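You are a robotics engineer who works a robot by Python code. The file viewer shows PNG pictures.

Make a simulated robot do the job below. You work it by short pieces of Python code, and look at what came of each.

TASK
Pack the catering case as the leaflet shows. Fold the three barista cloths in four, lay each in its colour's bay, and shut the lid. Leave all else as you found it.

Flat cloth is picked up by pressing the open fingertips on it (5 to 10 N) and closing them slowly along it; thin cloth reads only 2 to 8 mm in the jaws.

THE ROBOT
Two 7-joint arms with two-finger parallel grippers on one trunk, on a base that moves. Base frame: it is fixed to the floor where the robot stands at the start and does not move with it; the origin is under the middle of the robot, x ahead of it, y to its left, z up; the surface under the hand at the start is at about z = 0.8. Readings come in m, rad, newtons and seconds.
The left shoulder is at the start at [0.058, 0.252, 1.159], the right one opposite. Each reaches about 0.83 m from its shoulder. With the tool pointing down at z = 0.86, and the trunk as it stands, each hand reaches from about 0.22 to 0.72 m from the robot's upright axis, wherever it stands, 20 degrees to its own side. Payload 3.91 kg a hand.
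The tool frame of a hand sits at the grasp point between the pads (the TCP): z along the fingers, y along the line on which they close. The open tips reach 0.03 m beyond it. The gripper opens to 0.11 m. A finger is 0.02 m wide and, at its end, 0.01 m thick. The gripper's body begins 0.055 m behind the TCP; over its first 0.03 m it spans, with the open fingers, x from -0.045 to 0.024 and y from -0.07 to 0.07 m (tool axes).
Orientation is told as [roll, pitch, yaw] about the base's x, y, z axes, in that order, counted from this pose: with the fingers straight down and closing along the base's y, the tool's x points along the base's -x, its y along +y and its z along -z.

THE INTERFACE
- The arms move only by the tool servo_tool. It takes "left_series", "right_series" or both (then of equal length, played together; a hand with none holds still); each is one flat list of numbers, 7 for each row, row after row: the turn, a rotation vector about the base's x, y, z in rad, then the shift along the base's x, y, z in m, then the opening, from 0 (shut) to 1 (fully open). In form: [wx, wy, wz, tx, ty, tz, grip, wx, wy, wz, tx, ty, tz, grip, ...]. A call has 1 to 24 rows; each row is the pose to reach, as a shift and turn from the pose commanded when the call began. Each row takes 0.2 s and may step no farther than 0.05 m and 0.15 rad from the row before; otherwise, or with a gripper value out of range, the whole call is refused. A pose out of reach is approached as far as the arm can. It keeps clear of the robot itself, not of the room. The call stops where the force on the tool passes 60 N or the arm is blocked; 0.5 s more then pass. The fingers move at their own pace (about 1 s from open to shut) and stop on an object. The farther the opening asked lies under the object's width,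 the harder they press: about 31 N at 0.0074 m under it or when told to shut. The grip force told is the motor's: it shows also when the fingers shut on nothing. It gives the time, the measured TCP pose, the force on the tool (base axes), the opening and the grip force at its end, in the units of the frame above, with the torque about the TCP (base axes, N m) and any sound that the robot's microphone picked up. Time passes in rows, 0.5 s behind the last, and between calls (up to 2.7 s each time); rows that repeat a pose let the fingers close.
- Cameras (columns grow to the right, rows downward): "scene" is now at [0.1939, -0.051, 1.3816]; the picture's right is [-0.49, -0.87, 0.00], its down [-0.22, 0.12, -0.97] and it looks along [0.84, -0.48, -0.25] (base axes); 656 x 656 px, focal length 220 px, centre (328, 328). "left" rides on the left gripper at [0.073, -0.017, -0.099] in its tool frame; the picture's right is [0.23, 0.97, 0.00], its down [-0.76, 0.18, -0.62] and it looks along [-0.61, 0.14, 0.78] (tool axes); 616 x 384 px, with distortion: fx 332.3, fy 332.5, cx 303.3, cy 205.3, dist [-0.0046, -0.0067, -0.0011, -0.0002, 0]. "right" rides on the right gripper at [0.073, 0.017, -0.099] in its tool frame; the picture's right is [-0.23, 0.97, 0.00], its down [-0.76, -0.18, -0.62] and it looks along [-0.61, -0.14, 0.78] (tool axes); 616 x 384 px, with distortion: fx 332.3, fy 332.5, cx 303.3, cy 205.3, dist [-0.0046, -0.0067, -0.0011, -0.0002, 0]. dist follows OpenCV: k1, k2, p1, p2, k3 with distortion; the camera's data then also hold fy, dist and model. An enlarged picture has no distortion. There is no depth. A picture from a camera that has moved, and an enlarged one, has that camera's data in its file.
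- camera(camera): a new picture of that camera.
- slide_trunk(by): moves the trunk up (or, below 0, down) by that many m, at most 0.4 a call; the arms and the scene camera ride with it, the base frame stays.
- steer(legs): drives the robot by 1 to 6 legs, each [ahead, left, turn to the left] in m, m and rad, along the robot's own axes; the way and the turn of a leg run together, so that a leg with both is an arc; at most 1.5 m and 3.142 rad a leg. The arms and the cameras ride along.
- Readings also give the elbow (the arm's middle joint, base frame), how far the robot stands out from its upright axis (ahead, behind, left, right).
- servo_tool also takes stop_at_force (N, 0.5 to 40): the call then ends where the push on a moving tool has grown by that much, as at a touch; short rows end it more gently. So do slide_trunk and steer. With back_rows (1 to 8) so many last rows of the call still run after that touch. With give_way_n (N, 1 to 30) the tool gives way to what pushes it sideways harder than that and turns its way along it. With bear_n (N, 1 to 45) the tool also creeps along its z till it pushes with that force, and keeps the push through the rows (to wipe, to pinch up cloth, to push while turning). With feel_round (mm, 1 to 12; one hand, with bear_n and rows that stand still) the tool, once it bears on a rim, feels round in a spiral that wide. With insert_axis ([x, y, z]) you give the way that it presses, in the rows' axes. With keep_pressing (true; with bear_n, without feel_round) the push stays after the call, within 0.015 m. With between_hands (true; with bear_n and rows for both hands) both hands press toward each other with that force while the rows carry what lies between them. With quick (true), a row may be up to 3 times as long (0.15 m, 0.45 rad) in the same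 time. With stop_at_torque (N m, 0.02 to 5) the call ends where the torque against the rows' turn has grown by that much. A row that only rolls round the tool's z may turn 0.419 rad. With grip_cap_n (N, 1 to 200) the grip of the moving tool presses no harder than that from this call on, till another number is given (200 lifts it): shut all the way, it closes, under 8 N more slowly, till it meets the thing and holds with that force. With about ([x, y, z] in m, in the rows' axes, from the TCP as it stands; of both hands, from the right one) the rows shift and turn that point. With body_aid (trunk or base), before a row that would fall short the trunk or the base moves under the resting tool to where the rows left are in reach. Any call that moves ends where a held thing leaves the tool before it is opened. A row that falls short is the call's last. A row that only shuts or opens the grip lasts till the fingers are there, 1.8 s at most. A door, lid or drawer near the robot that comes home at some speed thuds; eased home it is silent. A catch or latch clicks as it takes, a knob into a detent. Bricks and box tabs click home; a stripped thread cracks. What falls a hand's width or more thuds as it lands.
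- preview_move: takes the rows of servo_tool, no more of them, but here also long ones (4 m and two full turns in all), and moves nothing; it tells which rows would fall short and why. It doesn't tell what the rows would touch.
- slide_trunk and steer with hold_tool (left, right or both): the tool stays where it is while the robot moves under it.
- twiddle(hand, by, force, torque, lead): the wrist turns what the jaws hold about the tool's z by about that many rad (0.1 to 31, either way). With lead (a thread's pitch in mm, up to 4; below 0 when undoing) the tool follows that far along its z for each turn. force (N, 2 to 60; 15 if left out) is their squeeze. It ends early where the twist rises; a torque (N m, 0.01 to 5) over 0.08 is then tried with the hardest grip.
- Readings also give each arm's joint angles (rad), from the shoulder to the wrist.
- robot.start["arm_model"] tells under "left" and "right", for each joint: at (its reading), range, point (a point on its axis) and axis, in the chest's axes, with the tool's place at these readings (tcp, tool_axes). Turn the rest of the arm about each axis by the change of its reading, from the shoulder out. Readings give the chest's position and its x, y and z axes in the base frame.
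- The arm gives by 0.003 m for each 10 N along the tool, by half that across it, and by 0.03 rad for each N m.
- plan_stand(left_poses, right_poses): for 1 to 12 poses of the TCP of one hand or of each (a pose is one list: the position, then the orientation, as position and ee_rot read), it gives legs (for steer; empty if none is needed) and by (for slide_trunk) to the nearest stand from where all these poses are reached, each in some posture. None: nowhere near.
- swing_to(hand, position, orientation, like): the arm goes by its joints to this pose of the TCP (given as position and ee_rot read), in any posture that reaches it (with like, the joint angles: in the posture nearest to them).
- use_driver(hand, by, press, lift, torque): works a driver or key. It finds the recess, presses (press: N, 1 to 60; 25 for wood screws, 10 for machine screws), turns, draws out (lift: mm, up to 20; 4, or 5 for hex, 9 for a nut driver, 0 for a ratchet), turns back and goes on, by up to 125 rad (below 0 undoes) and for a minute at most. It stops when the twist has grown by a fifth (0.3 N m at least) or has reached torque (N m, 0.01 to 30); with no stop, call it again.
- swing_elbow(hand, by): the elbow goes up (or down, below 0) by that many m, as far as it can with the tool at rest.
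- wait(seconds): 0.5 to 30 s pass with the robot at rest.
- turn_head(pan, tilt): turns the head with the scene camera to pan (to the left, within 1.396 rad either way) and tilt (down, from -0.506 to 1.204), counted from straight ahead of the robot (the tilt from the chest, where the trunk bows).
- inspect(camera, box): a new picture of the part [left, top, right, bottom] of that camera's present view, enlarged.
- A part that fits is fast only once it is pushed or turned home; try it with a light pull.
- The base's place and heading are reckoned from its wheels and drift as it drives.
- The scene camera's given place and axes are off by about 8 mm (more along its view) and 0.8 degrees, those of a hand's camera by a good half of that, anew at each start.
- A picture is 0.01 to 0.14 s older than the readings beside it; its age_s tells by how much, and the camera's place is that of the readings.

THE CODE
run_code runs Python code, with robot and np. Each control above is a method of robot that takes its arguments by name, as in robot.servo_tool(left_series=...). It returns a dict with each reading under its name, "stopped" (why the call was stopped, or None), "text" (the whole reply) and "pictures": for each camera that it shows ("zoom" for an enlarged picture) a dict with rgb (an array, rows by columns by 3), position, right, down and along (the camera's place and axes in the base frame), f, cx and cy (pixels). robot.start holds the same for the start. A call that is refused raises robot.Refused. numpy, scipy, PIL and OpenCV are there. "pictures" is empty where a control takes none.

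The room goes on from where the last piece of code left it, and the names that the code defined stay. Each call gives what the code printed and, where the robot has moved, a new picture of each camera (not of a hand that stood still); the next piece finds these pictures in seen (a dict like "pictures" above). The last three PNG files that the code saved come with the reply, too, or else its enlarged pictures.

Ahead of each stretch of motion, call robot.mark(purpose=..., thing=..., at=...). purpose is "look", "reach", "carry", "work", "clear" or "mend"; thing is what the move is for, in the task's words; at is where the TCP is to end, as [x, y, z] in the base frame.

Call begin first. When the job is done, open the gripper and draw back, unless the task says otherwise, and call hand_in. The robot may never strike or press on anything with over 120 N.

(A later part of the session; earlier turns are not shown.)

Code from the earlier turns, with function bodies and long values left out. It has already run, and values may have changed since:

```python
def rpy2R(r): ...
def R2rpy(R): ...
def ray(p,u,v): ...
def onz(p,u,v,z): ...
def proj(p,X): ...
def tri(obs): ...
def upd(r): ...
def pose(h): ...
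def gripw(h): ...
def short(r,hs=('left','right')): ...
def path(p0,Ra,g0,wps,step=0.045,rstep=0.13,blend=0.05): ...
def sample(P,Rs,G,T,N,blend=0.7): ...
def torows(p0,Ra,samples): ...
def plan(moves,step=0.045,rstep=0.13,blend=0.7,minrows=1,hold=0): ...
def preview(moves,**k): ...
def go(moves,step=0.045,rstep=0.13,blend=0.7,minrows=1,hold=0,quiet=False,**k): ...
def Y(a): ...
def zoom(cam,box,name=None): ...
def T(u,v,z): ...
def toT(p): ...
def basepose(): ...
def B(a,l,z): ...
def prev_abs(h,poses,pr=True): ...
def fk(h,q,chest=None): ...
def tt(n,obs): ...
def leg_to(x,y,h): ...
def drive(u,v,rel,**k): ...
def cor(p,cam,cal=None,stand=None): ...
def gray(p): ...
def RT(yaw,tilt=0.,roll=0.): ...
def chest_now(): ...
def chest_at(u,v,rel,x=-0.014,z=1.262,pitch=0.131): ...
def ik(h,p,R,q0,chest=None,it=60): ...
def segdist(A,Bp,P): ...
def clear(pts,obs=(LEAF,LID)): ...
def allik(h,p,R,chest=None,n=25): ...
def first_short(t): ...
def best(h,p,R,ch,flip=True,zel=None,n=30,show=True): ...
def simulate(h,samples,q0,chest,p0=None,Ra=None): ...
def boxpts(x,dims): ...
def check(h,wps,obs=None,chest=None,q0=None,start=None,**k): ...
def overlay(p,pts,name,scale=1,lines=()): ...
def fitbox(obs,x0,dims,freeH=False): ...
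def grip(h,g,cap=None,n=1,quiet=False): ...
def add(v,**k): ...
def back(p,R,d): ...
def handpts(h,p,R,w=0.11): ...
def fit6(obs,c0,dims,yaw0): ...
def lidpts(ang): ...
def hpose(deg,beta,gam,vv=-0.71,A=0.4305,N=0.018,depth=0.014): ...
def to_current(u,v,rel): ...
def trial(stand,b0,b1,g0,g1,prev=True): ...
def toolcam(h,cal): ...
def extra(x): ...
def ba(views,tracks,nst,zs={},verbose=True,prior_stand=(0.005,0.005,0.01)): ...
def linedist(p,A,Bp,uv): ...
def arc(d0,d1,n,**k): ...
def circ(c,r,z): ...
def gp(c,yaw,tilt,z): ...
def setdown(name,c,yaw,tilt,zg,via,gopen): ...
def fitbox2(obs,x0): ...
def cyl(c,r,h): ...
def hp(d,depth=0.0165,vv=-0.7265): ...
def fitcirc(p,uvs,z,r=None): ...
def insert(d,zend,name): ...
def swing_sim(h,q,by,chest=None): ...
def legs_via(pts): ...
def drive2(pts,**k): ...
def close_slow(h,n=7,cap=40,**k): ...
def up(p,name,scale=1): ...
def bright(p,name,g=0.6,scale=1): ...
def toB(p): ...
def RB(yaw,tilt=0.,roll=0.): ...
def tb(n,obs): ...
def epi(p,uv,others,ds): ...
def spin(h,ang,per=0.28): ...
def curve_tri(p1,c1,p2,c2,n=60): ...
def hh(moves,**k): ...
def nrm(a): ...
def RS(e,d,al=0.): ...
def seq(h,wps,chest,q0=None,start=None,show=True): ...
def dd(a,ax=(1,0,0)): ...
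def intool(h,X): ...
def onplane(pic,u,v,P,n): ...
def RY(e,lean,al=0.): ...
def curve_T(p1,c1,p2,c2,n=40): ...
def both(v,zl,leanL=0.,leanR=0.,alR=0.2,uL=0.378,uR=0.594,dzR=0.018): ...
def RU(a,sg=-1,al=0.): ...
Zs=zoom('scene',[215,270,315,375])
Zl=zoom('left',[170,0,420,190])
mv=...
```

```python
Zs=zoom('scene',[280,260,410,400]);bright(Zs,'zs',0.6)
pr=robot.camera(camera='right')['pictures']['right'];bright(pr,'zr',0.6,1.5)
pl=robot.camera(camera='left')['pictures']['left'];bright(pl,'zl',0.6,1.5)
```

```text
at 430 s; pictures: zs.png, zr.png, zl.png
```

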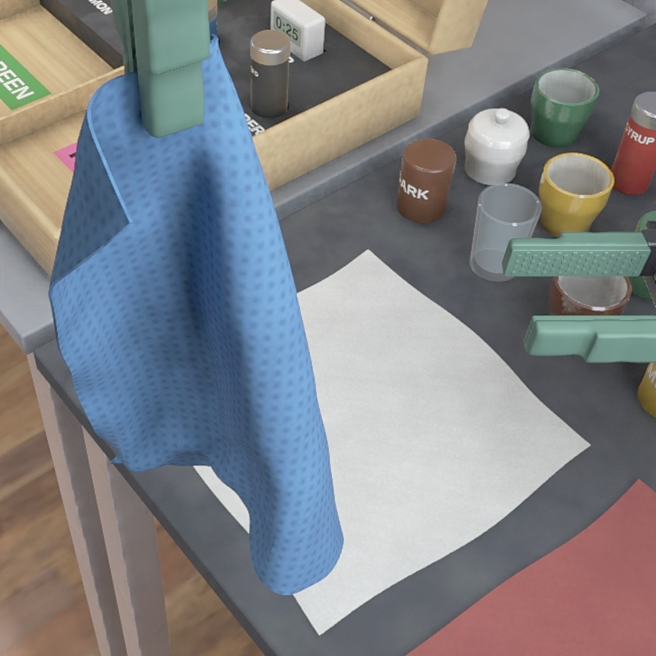

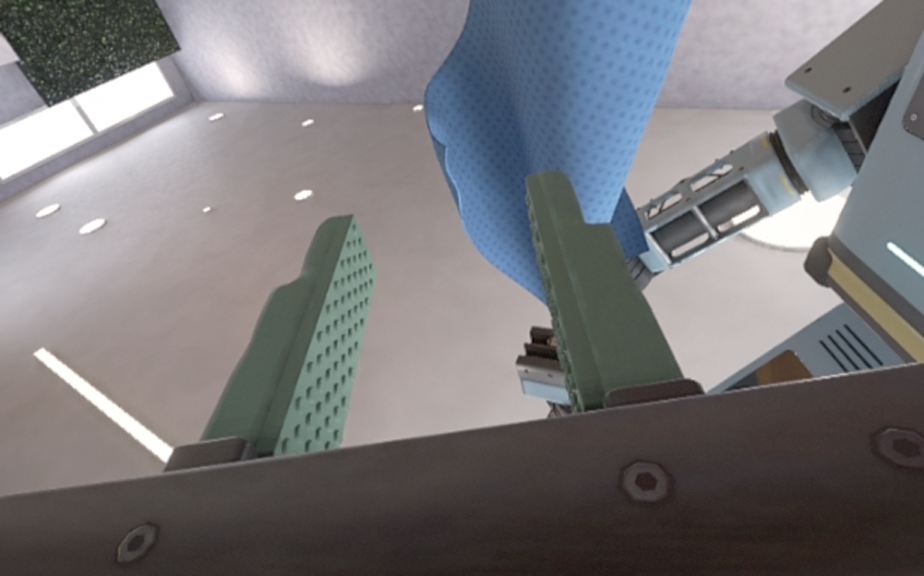

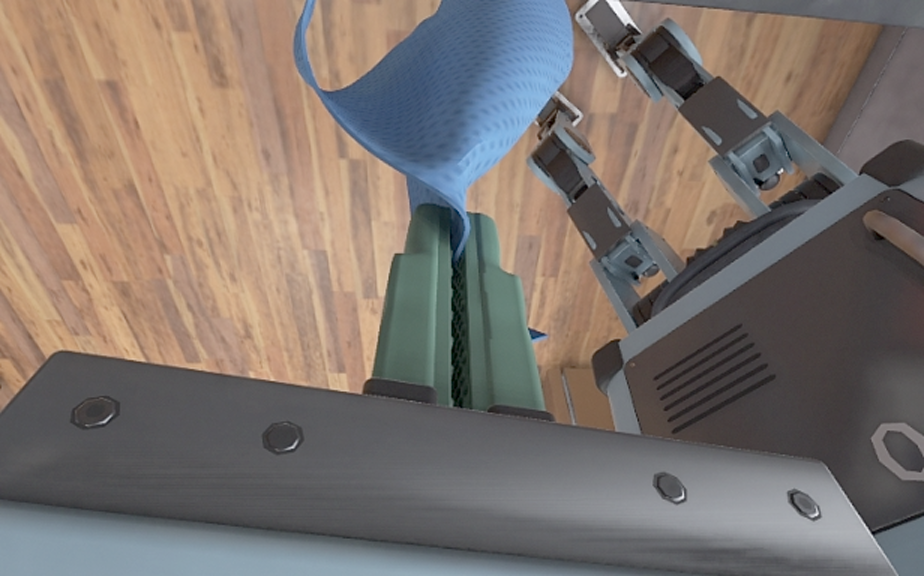

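```python
Zr=zoom('right',[230,0,400,210]);bright(Zr,'zr',0.55,2)
Zl=zoom('left',[180,0,330,150]);bright(Zl,'zl',0.55,1.6)
R2=cor(Zr,'right');L2=cor(Zl,'left')
print(toB(pose('left')[0]),toB(pose('right')[0]))
```

```text
[0.3825 0.0292 1.2307] [ 0.452  -0.1682  1.0346]
at 430 s; pictures: zr.png, zl.png
```

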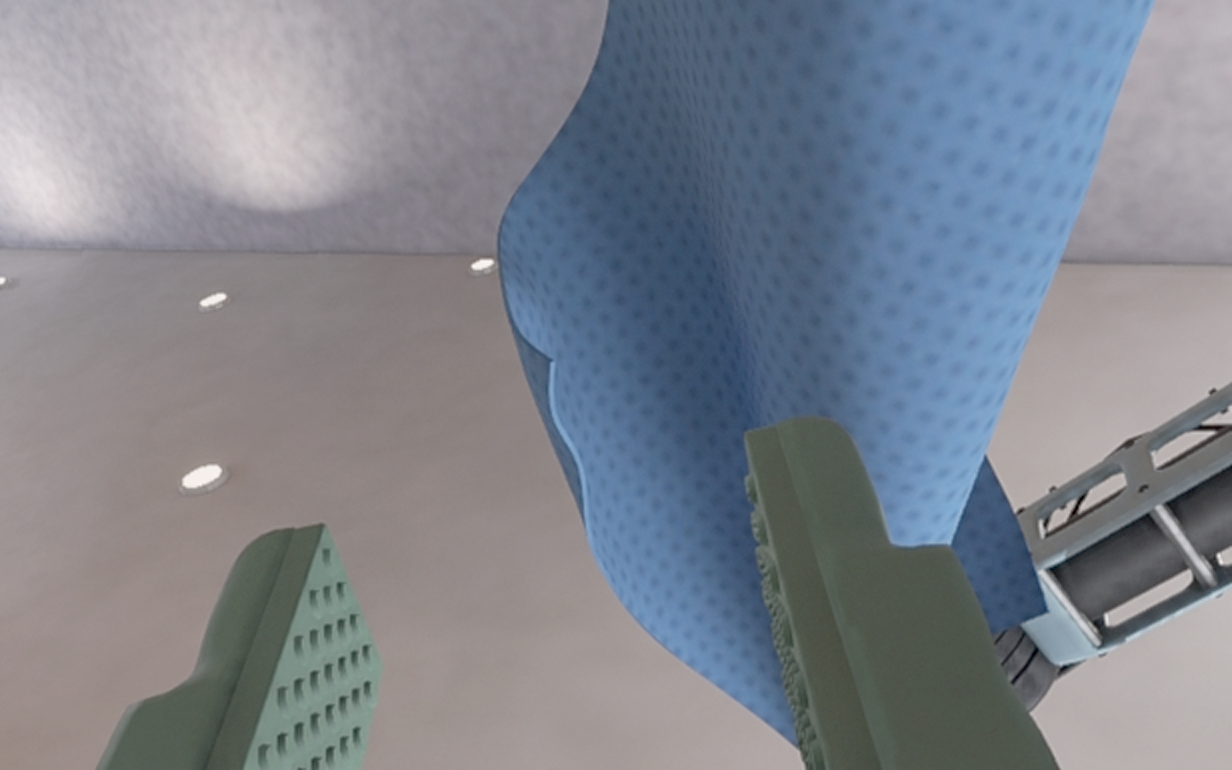

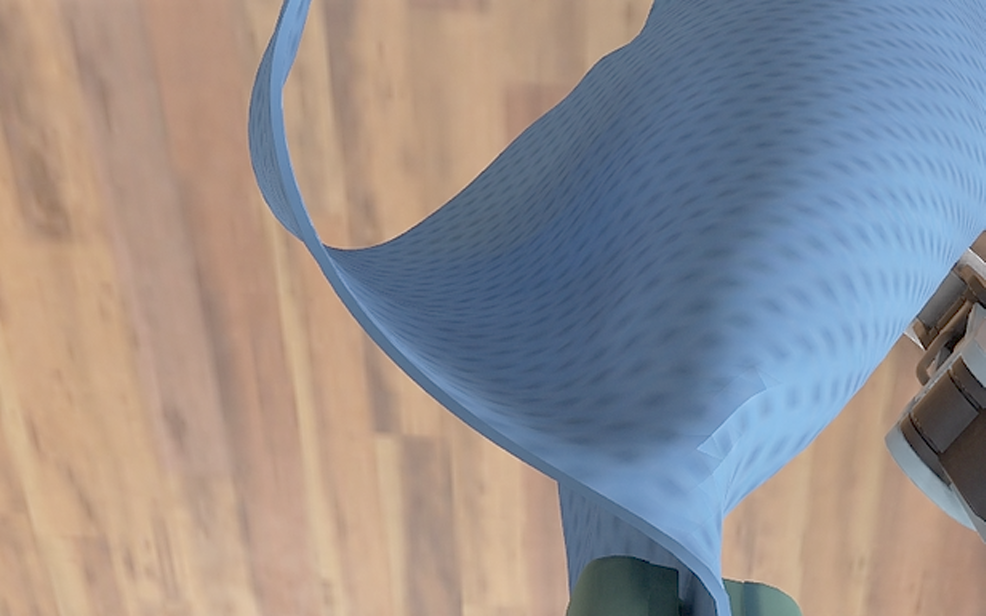

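```python
def curve_B(p1,c1,p2,c2,n=40):
    c2=np.array(c2,float);s=np.r_[0,np.cumsum(np.linalg.norm(np.diff(c2,axis=0),axis=1))]
    ss=np.linspace(0,s[-1],n*5);cc=np.c_[np.interp(ss,s,c2[:,0]),np.interp(ss,s,c2[:,1])]
    out=[]
    for a in c1:
        best=min(((np.abs(np.array(e)).sum(),X,b) for b in cc for X,e in [tri([(p1,*a),(p2,*b)])]),key=lambda t:t[0])
        out.append(best[1]);print(np.round(a),np.round(best[2]),toB(best[1]),round(best[0],1))
    return out
Redge=np.array([(553,362),(553,410),(580,470),(588,535),(620,600),(700,680),(795,748)])/2
Ledge=np.array([(300,0),(280,90),(287,170),(320,250),(380,340),(470,420),(560,475),(680,550)])/1.6
E=curve_B(L2,Ledge[:-1],R2,Redge)
print(np.cumsum([np.linalg.norm(a-b) for a,b in zip(E[:-1],E[1:])]),np.linalg.norm(E[-1]-pose('left')[0]))
epi(R2,(553/2,181),[(L2,1.6)],np.arange(0.24,0.34,0.01))
print('lower rim');Llow=np.array([(300,0),(262,60),(250,130),(262,195),(300,240),(350,250),(420,222),(520,135),(600,60),(650,10)])/1.6
E2=curve_B(R2,np.array([(520,330),(500,250),(520,185),(575,105),(605,20)])/2,L2,Llow)
```

```text
[188.   0.] [276. 186.] [0.4599 0.0314 1.089 ] 0.0
[175.  56.] [329. 319.] [0.4488 0.0205 1.167 ] 0.2
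[179. 106.] [342. 332.] [0.4433 0.0226 1.1794] 0.9
[200. 156.] [356. 344.] [0.4364 0.0227 1.191 ] 0.3
[238. 212.] [374. 357.] [0.4277 0.0217 1.2025] 1.4
[294. 262.] [393. 370.] [0.4182 0.0182 1.213 ] 1.5
[350. 297.] [398. 374.] [0.4127 0.0163 1.2159] 34.4
[0.0795 0.0933 0.1068 0.1213 0.1358 0.1423] 0.03607041377668289
   [ 0.4561 -0.0366  1.0578] [array([ 611., -412.])]
   [ 0.4565 -0.0274  1.0617] [array([ 568., -354.])]
   [ 0.457  -0.0182  1.0656] [array([ 526., -297.])]
   [ 0.4574 -0.009   1.0695] [array([ 485., -241.])]
   [0.4578 0.0002 1.0734] [array([ 444., -185.])]
   [0.4583 0.0094 1.0773] [array([ 403., -129.])]
   [0.4587 0.0186 1.0812] [array([362., -75.])]
   [0.4592 0.0278 1.0851] [array([322., -20.])]
   [0.4596 0.037  1.089 ] [array([283.,  33.])]
   [0.46   0.0462 1.0929] [array([244.,  87.])]
   [0.4605 0.0554 1.0968] [array([205., 139.])]
lower rim
[260. 165.] [188.   0.] [0.4633 0.0341 1.0777] 19.6
[250. 125.] [188.   0.] [0.4643 0.0386 1.0598] 10.7
[260.  92.] [158.  90.] [0.4583 0.0656 1.0546] 0.5
[288.  52.] [196. 152.] [0.441  0.0774 1.043 ] 0.5
[302.  10.] [244. 146.] [0.4301 0.0715 1.0256] 0.3
at 430 s; pictures: none, as the robot has not moved
```

```python
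Rr=RB(1.57,1.57)
wr=[(B(0.457,-0.065,1.083),Rr,0.36)]
seq('right',wr,chest_now())
robot.mark(purpose='mend',thing='blue barista cloth',at=list(map(float,B(0.458,-0.007,1.083))))
r=go({'right':wr},step=0.03,minrows=5)
Zr2=zoom('right',[200,10,400,210]);bright(Zr2,'zr',0.55,2)
```

```text
r [ 0.496 -1.314  1.083] err 0.000 mg 0.34 [ 0.86  0.64 -0.85  1.63  2.38 -0.88 -1.39] el [ 0.63 -1.74  1.06] wr [ 0.64 -1.43  1.08]
right: p=[-0.0437 -1.4036  1.082 ] rpy=[ 2.755 -1.561 -0.685] F=[0.5, 1.1, 0.1] T=[0.0, -0.02, 0.0] w=0.0397 gf=0.0 q=[0.84, 0.634, -0.834, 1.632, 2.379, -0.883, -1.395] el=[-0.0896, -1.8481, 1.0587]
t=431.7 base=[-0.4738, -1.5671, 0.503] chest=[-0.4854, -1.5742, 1.2591] trunk=[-0.511, 0.003] stopped=None
  right joints allow a turn about the tool's z of: [4.712, -1.745]
at 432 s; pictures: scene, right, zr.png
```

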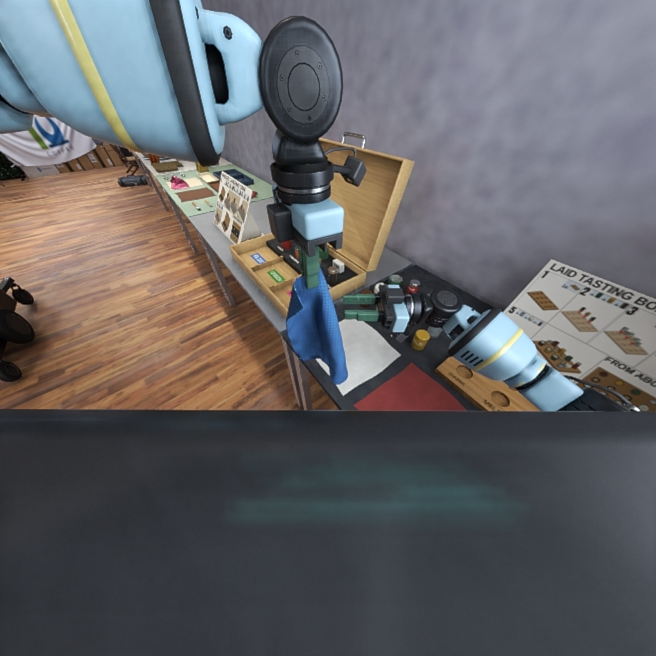

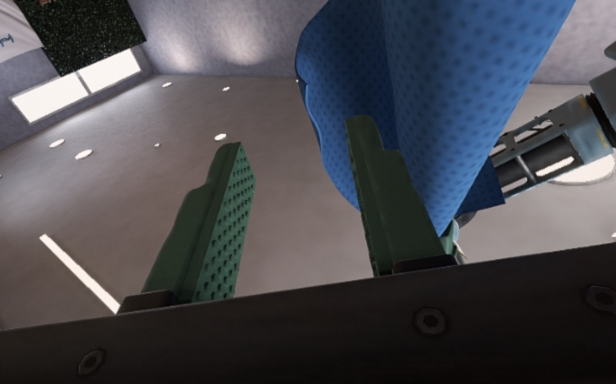

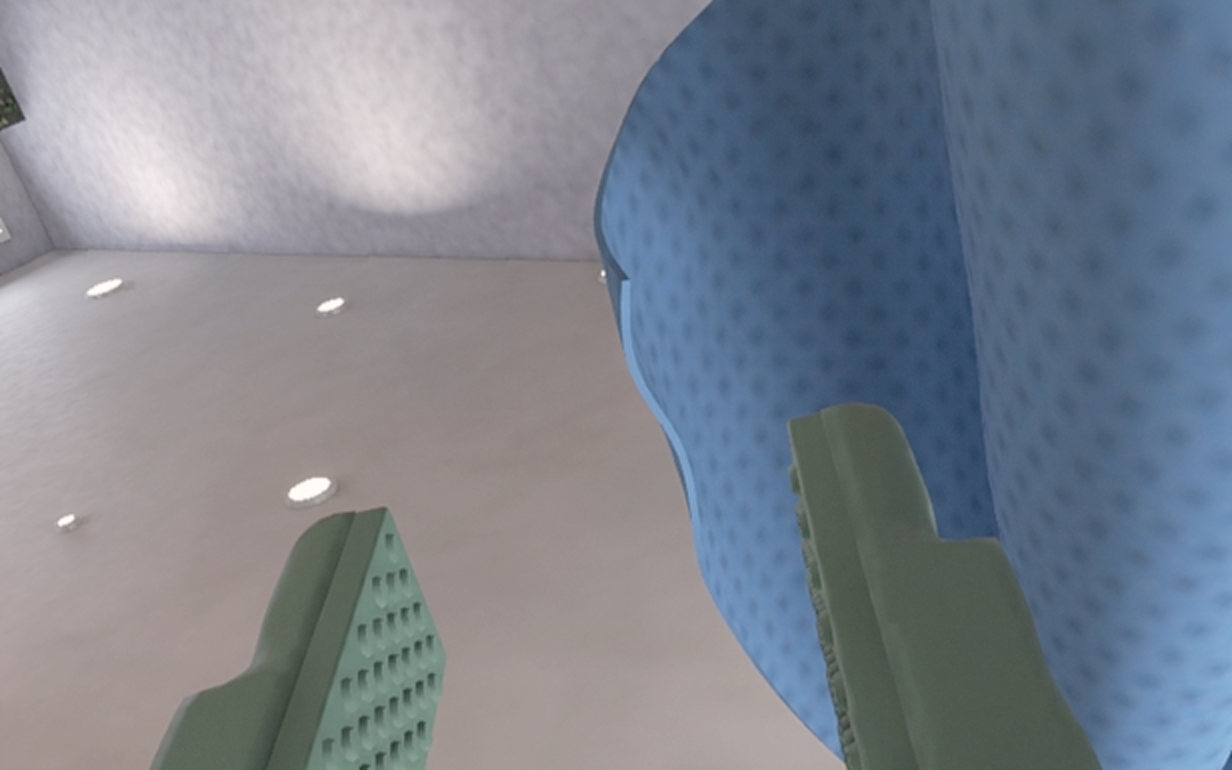

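```python
R3=cor(Zr2,'right')
tb('C',[(R2,553/2,181),(R3,629/2,279/2)])
Zs=zoom('scene',[305,275,375,335]);bright(Zs,'zs',0.6)
Zl=zoom('left',[180,0,330,150]);bright(Zl,'zl',0.55,1.6);L2=cor(Zl,'left')
epi(R3,(629/2,279/2),[(cor(Zs,'scene'),1),(L2,1.6),(R2,2)],np.arange(0.14,0.23,0.01))
```

```text
C [ 0.4541 -0.0539  1.0501] [array([ 3., -2.]), array([-6.7,  4.4])]
   [ 0.4553 -0.0224  1.0602] [array([300., 408.]), array([ 556., -313.]), array([556., 343.])]
   [ 0.456  -0.0129  1.0633] [array([263., 397.]), array([ 513., -257.]), array([554., 340.])]
   [ 0.4567 -0.0035  1.0665] [array([225., 385.]), array([ 470., -202.]), array([552., 337.])]
   [0.4574 0.006  1.0696] [array([188., 374.]), array([ 429., -148.]), array([550., 335.])]
   [0.4581 0.0155 1.0728] [array([149., 363.]), array([388., -95.]), array([548., 332.])]
   [0.4588 0.0249 1.0759] [array([111., 352.]), array([347., -42.]), array([546., 330.])]
   [0.4595 0.0344 1.0791] [array([ 72., 340.]), array([307.,  10.]), array([545., 328.])]
   [0.4602 0.0439 1.0822] [array([ 33., 329.]), array([268.,  61.]), array([543., 326.])]
   [0.4609 0.0533 1.0854] [array([ -6., 317.]), array([229., 111.]), array([542., 324.])]
at 433 s; pictures: zs.png, zl.png
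```

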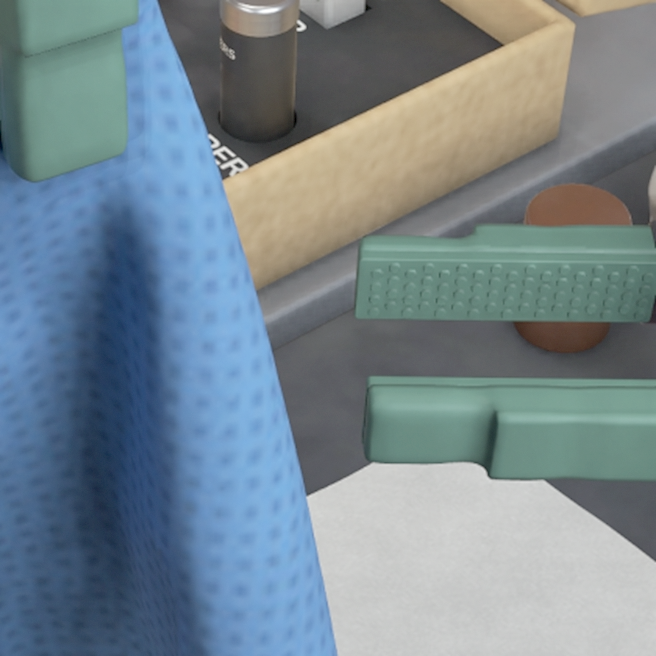

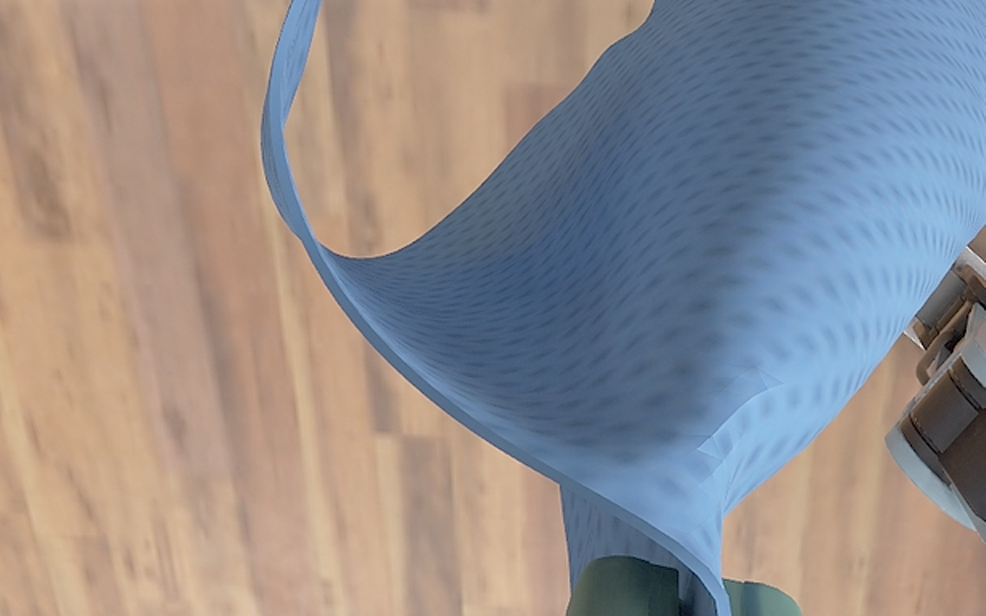

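```python
wr=[(B(0.4585,0.014,1.086),Rr,0.27)]
robot.mark(purpose='mend',thing='blue barista cloth',at=list(map(float,wr[-1][0])))
r=go({'right':wr},step=0.016)
Zr3=zoom('right',[200,60,400,260]);bright(Zr3,'zr',0.55,2)
pl=robot.camera(camera='left')['pictures']['left'];Zl=zoom('left',[150,0,330,150]);bright(Zl,'zl',0.55,1.6)
```

```text
right: p=[-0.0803 -1.3357  1.0872] rpy=[ 0.041 -1.564  2.031] F=[0.6, -0.2, -0.1] T=[-0.02, -0.01, 0.0] w=0.0294 gf=0.1 q=[0.925, 0.49, -0.944, 1.606, 2.272, -0.754, -1.314] el=[-0.0808, -1.7925, 1.0547]
t=434.8 base=[-0.4738, -1.5671, 0.503] chest=[-0.4848, -1.5738, 1.2605] trunk=[-0.511, 0.003] stopped=None
  right joints allow a turn about the tool's z of: [4.712, -1.92]
at 435 s; pictures: scene, right, zr.png, zl.png
```

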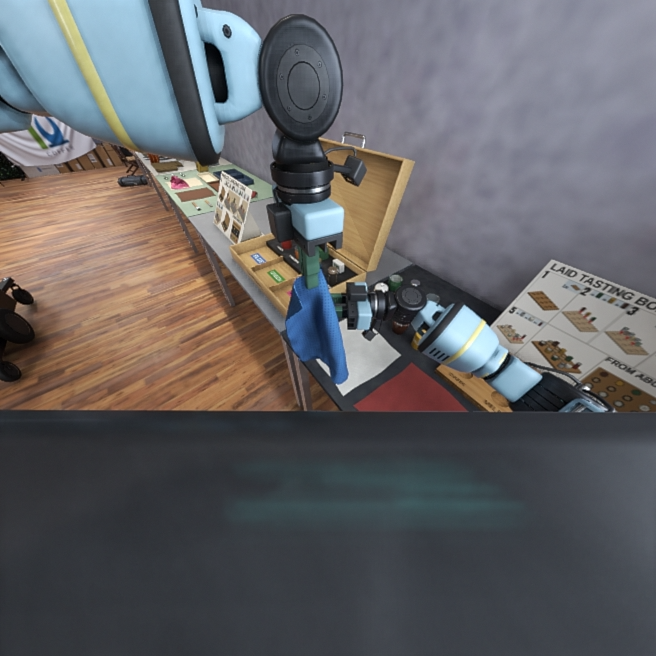

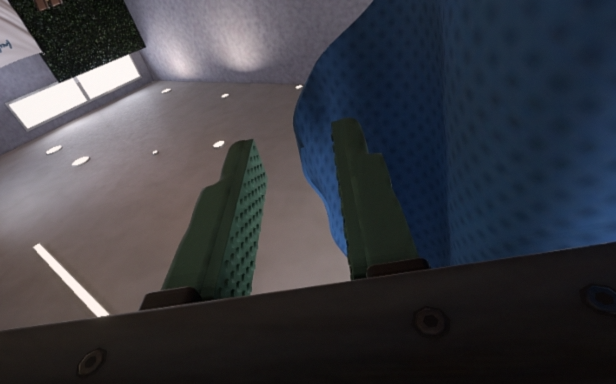

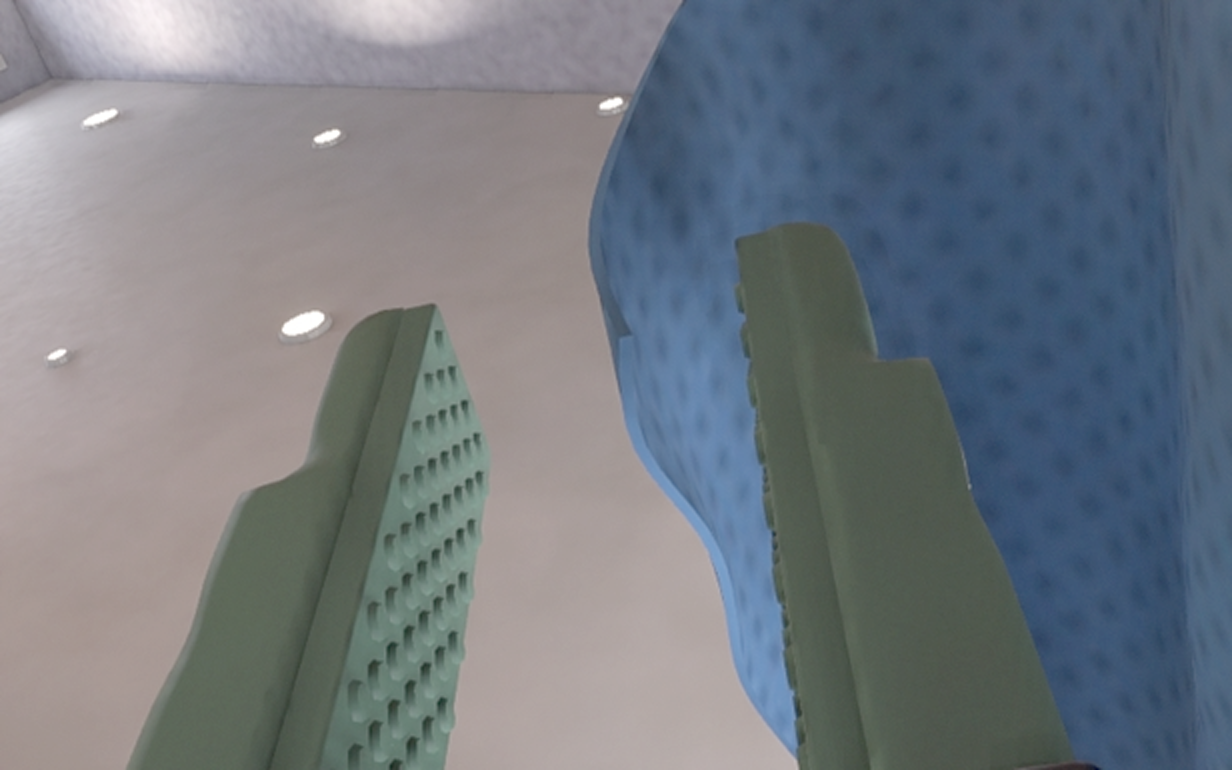

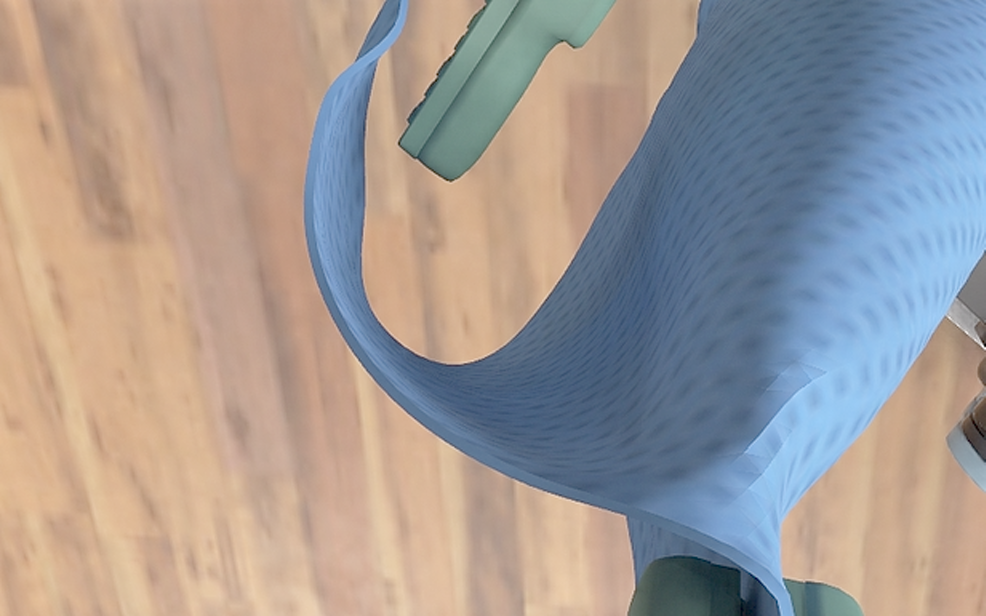

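```python
R4=cor(Zr3,'right')
X=tb('C',[(R3,629/2,279/2),(R4,634/2,335/2)]);print(intool('right',X))
X=tb('C',[(R2,553/2,181),(R3,629/2,279/2),(R4,634/2,335/2)]);print(intool('right',X))
```

```text
C [0.4592 0.0205 1.0743] [array([-2.7,  0.1]), array([ 4.2, -0.1])]
[ 0.0128 -0.0029  0.0075]
C [0.459  0.0197 1.0765] [array([ -3. , -10.2]), array([-0.2,  9. ]), array([ 8. , 13.2])]
[ 0.0106 -0.0027  0.0067]
at 435 s; pictures: none, as the robot has not moved
```

```python
r=grip('right',0,cap=40)
mv={'left':[(T(0.42,-1.31,1.21),RS((-1,0,0),(0,0,-1),-0.1),0)],
    'right':[(T(0.53,-1.30,1.135),RS((-0.6,0.3,0.6),nrm(np.cross(np.cross([-0.6,0.3,0.6],[-0.6,0.3,-0.75]),[-0.6,0.3,0.6])),0.15),0),(T(0.598,-1.31,1.212),RY((-1,0,0),0,0.45),0)]}
hh(mv);seq('left',mv['left'],chest_now());seq('right',mv['right'],chest_now());preview(mv)
ps=cor(robot.camera(camera='scene')['pictures']['scene'],'scene')
```

```text
right: p=[-0.0803 -1.3358  1.0873] rpy=[ 0.023 -1.567  2.05 ] F=[0.0, 0.3, 1.2] T=[0.01, 0.03, 0.01] w=0.0018 gf=31.3 q=[0.925, 0.49, -0.942, 1.606, 2.272, -0.754, -1.314] el=[-0.0808, -1.7925, 1.0547]
t=435.5 base=[-0.4738, -1.5671, 0.503] chest=[-0.4848, -1.5738, 1.2605] trunk=[-0.511, 0.003] stopped=None
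  right joints allow a turn about the tool's z of: [4.712, -1.92]
hand-hand gap, pinch distance [(0.101, 0.143), (0.101, 0.139), (0.1, 0.138), (0.088, 0.138), (0.078, 0.141), (0.068, 0.143), (0.06, 0.144), (0.054, 0.147), (0.05, 0.153), (0.049, 0.16), (0.05, 0.17)]
   l [ 0.42 -1.31  1.21] err 0.000 mg 0.16 [ 2.26  0.23 -1.83  1.64  2.06 -1.35 -2.73] el [ 0.11 -1.21  1.42] wr [ 0.4  -1.31  1.4 ]
   r [ 0.53  -1.3    1.135] err 0.000 mg 0.61 [ 1.46  0.61 -1.19  1.48  2.07 -1.29 -1.01] el [ 0.67 -1.67  1.2 ] wr [ 0.66 -1.37  1.26]
   r [ 0.598 -1.31   1.212] err 0.000 mg 0.14 [ 1.79  0.4  -1.29  1.05  1.95 -1.86 -1.47] el [ 0.64 -1.6   1.29] wr [ 0.68 -1.31  1.38]
11 rows: every row is in reach
at 436 s; pictures: scene, right
```

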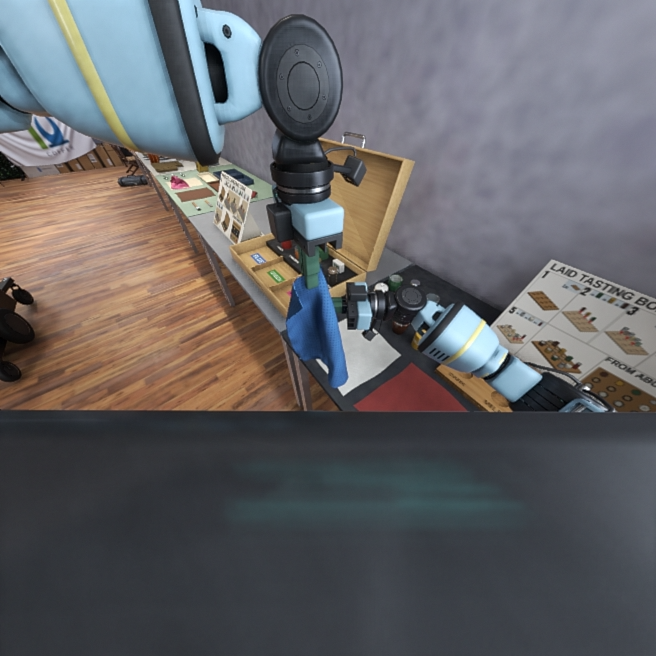

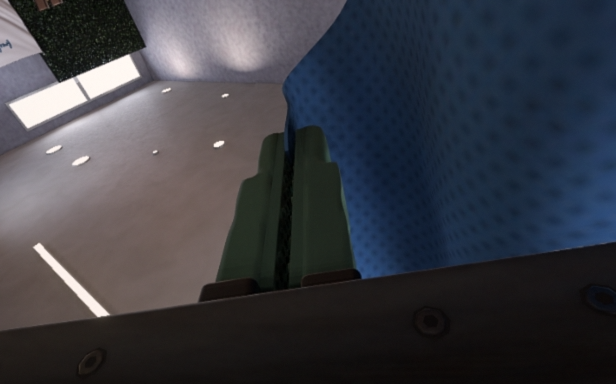

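```python
robot.mark(purpose='mend',thing='blue barista cloth',at=list(map(float,T(0.598,-1.31,1.11))))
r=go(mv,blend=1.2,quiet=True)
r=upd(robot.slide_trunk(by=-0.10));short(r)
print(toT(pose('left')[0]),toT(pose('right')[0]))
Zs=zoom('scene',[260,220,460,420]);bright(Zs,'zs',0.7)
```

```text
left: p=[-0.1119 -1.3712  1.1116] rpy=[0.001 0.099 2.751] F=[0.2, -0.8, -0.5] T=[-0.03, -0.02, -0.02] w=0.0021 gf=9.8 q=[2.03, 0.199, -1.122, 1.819, 1.632, -1.929, -2.41] el=[-0.2702, -1.1218, 1.1703]
right: p=[ 0.0539 -1.4374  1.1138] rpy=[ 0.002 -0.445  2.755] F=[0.1, 0.7, 0.0] T=[0.01, -0.04, -0.08] w=0.0018 gf=31.3 q=[1.897, 0.45, -0.93, 1.36, 1.805, -2.011, -1.216] el=[0.0282, -1.717, 1.1305]
t=441.3 base=[-0.4738, -1.5671, 0.503] chest=[-0.4355, -1.5464, 1.1603] trunk=[-0.411, 0.103] stopped=None
[ 0.4191 -1.3104  1.1116] [ 0.5976 -1.3084  1.1138]
at 442 s; pictures: scene, right, left, zs.png
```

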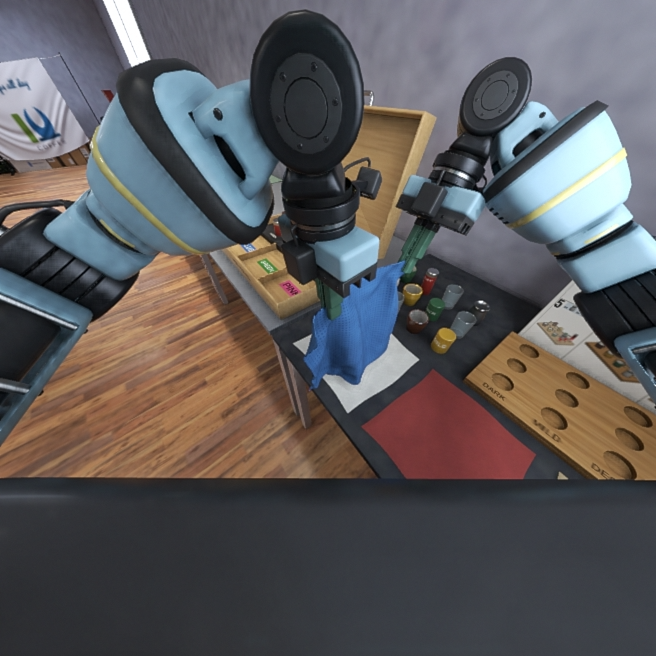

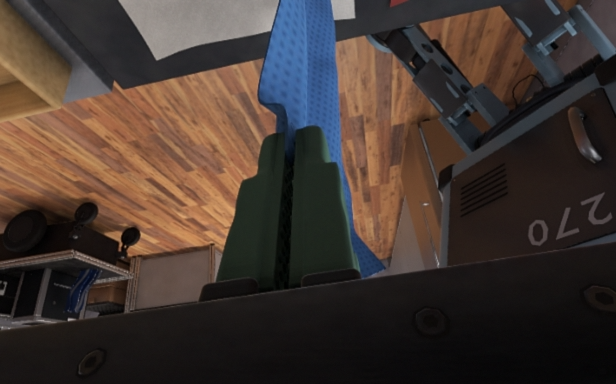

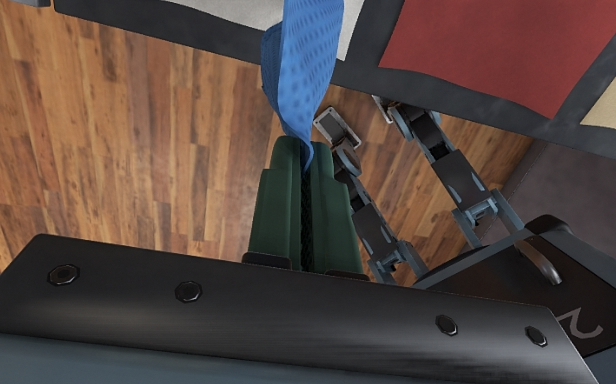

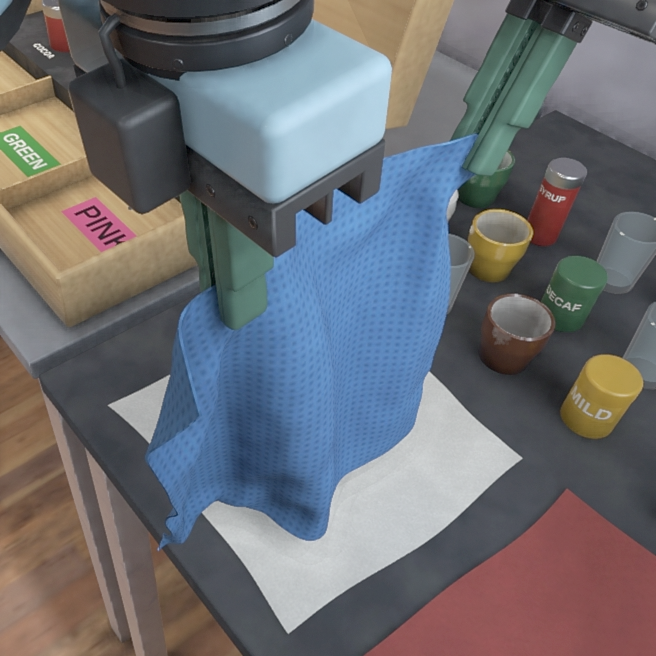

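```python
p,R=pose('left')
wl=[(p+T(-0.035,0,0),R,0)]
robot.mark(purpose='mend',thing='blue barista cloth',at=list(map(float,wl[-1][0])))
r=go({'left':wl},step=0.005,grip_cap_n=2,stop_at_force=8)
print('F',toT(np.array(r['right_wrist_force'])),toT(np.array(r['left_wrist_force'])),toT(pose('left')[0]))
Zs=zoom('scene',[275,270,375,370]);bright(Zs,'zs',0.7)
Zl=zoom('left',[230,70,390,210]);bright(Zl,'zl',0.6,1.4)
```

```text
left: p=[-0.1422 -1.3584  1.1107] rpy=[0.004 0.103 2.751] F=[6.3, -2.6, 0.5] T=[-0.03, -0.1, -0.02] w=0.002 gf=3.6 q=[2.19, 0.342, -1.29, 1.946, 1.787, -1.742, -2.384] el=[-0.3039, -1.0909, 1.2132]
t=443.9 base=[-0.4738, -1.5671, 0.503] chest=[-0.4355, -1.5465, 1.1607] trunk=[-0.411, 0.103] stopped=None
  left joints allow a turn about the tool's z of: [0.524, -5.76]
F [-7.2396 -0.2802 -0.9   ] [ 6.8154 -0.0028  0.5   ] [ 0.3862 -1.3101  1.1107]
at 445 s; pictures: scene, left, zs.png, zl.png
```

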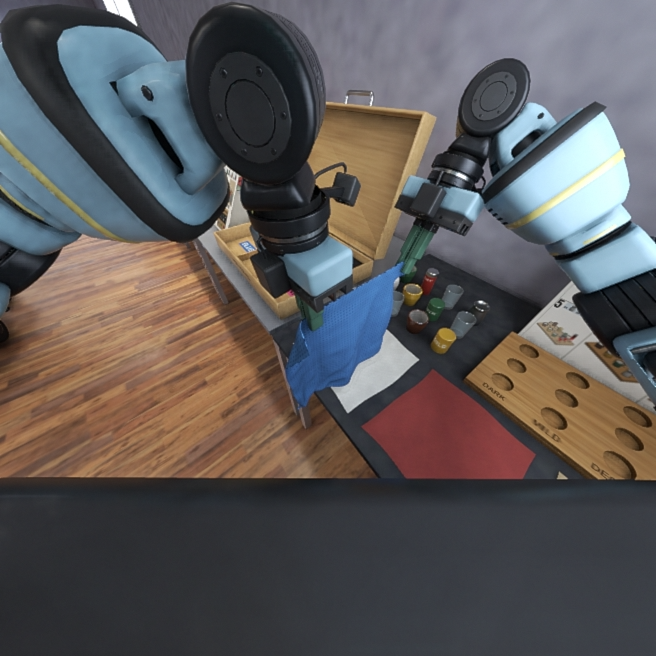

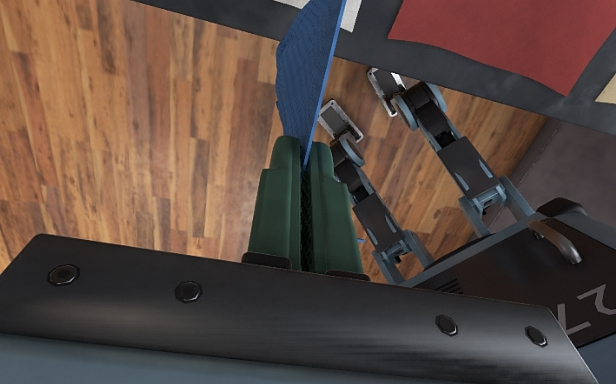

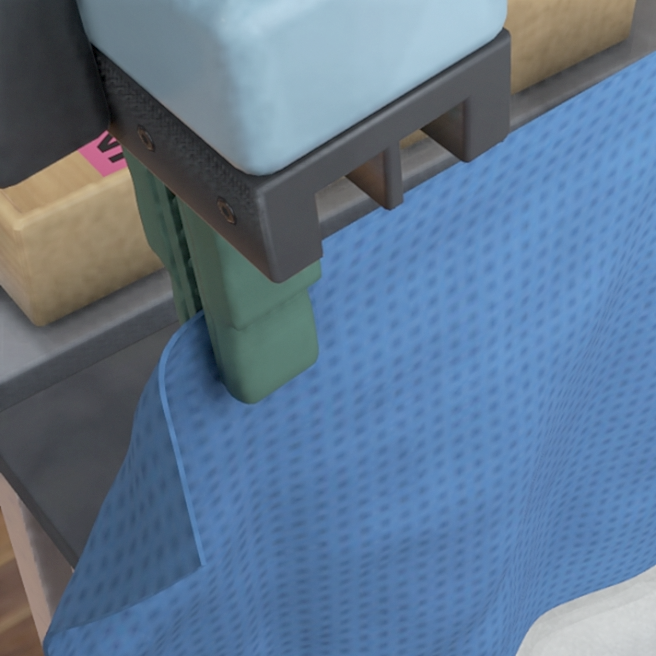

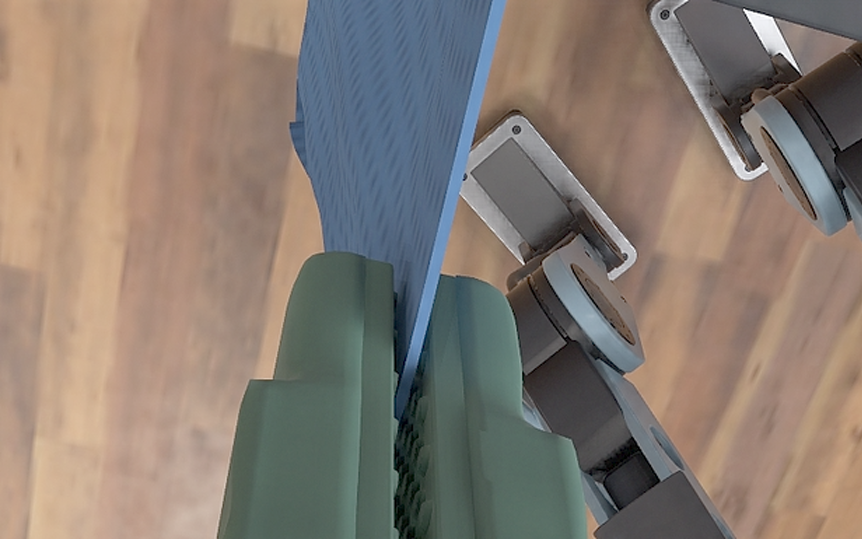

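```python
r=grip('left',0,cap=1,n=4)
print('F',toT(np.array(r['right_wrist_force'])),toT(np.array(r['left_wrist_force'])),toT(pose('left')[0]))
Zs=zoom('scene',[275,270,375,370]);bright(Zs,'zs',0.7)
Zl=zoom('left',[230,70,390,210]);bright(Zl,'zl',0.6,1.4)
```

```text
left: p=[-0.1423 -1.3586  1.1107] rpy=[-0.002  0.102  2.754] F=[5.3, -2.1, -0.7] T=[0.0, -0.14, 0.03] w=0.0021 gf=2.9 q=[2.192, 0.34, -1.292, 1.948, 1.785, -1.744, -2.379] el=[-0.304, -1.0921, 1.216]
t=445.8 base=[-0.4738, -1.5671, 0.503] chest=[-0.4351, -1.5464, 1.1604] trunk=[-0.411, 0.103] stopped=None
  left joints allow a turn about the tool's z of: [0.524, -5.76]
F [-5.4611  0.1284 -0.9   ] [ 5.7003  0.0784 -0.7   ] [ 0.3862 -1.3103  1.1107]
at 446 s; pictures: scene, zs.png, zl.png
```

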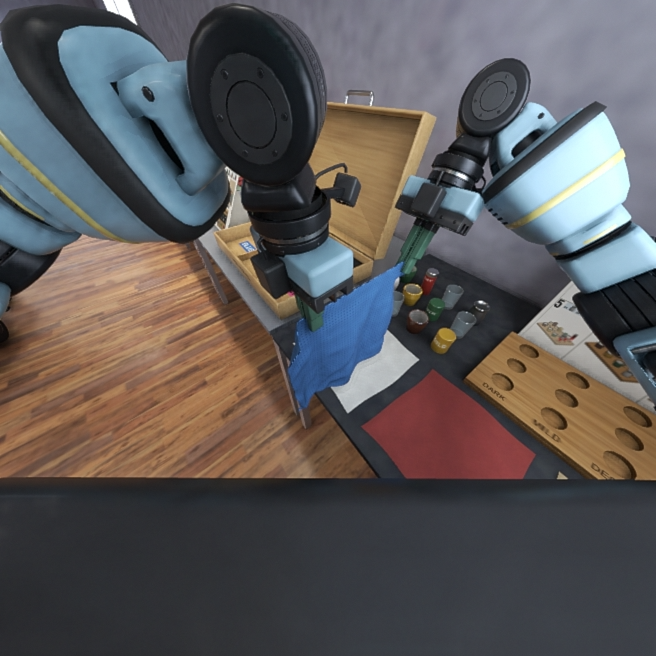

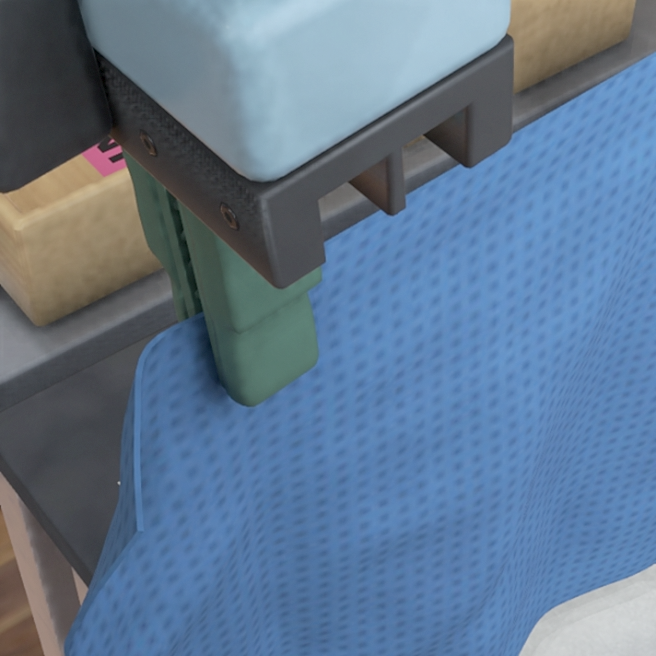

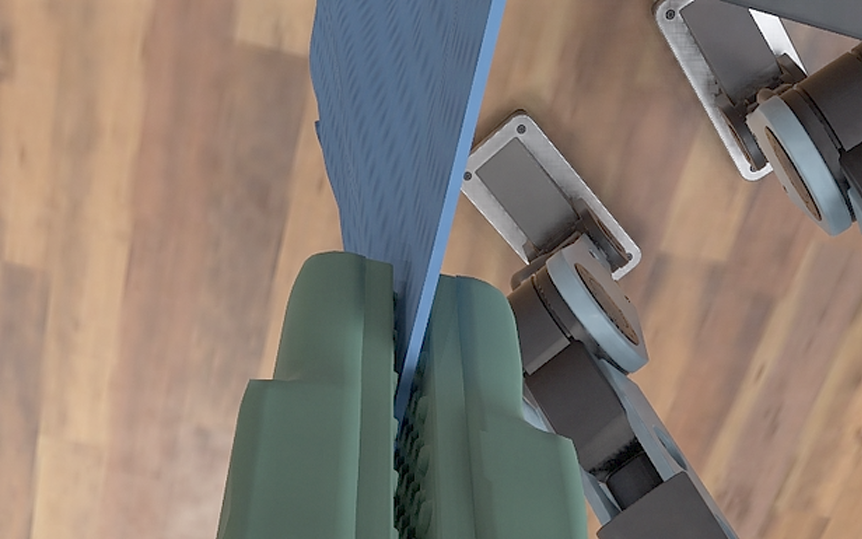

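```python
p,R=pose('left')
wl=[(p+T(-0.025,0,0),R,0)]
robot.mark(purpose='mend',thing='blue barista cloth',at=list(map(float,wl[-1][0])))
r=go({'left':wl},step=0.004,stop_at_force=4)
print('F',toT(np.array(r['right_wrist_force'])),toT(np.array(r['left_wrist_force'])),toT(pose('left')[0]))
Zs=zoom('scene',[260,275,360,375]);bright(Zs,'zs',0.7)
Zl=zoom('left',[230,70,390,210]);bright(Zl,'zl',0.6,1.4)
```

```text
left: p=[-0.1661 -1.348   1.1106] rpy=[-0.002  0.102  2.754] F=[4.3, -1.1, 0.8] T=[0.01, -0.12, -0.01] w=0.002 gf=3.3 q=[2.187, 0.4, -1.269, 2.037, 1.81, -1.751, -2.346] el=[-0.3195, -1.0758, 1.214]
t=448.2 base=[-0.4738, -1.5671, 0.503] chest=[-0.4351, -1.5464, 1.1604] trunk=[-0.411, 0.103] stopped=None
  left joints allow a turn about the tool's z of: [0.698, -5.585]
F [-4.3022 -0.5837 -0.7   ] [4.3947 0.6218 0.8   ] [ 0.3602 -1.3096  1.1106]
at 449 s; pictures: scene, left, zs.png, zl.png
```

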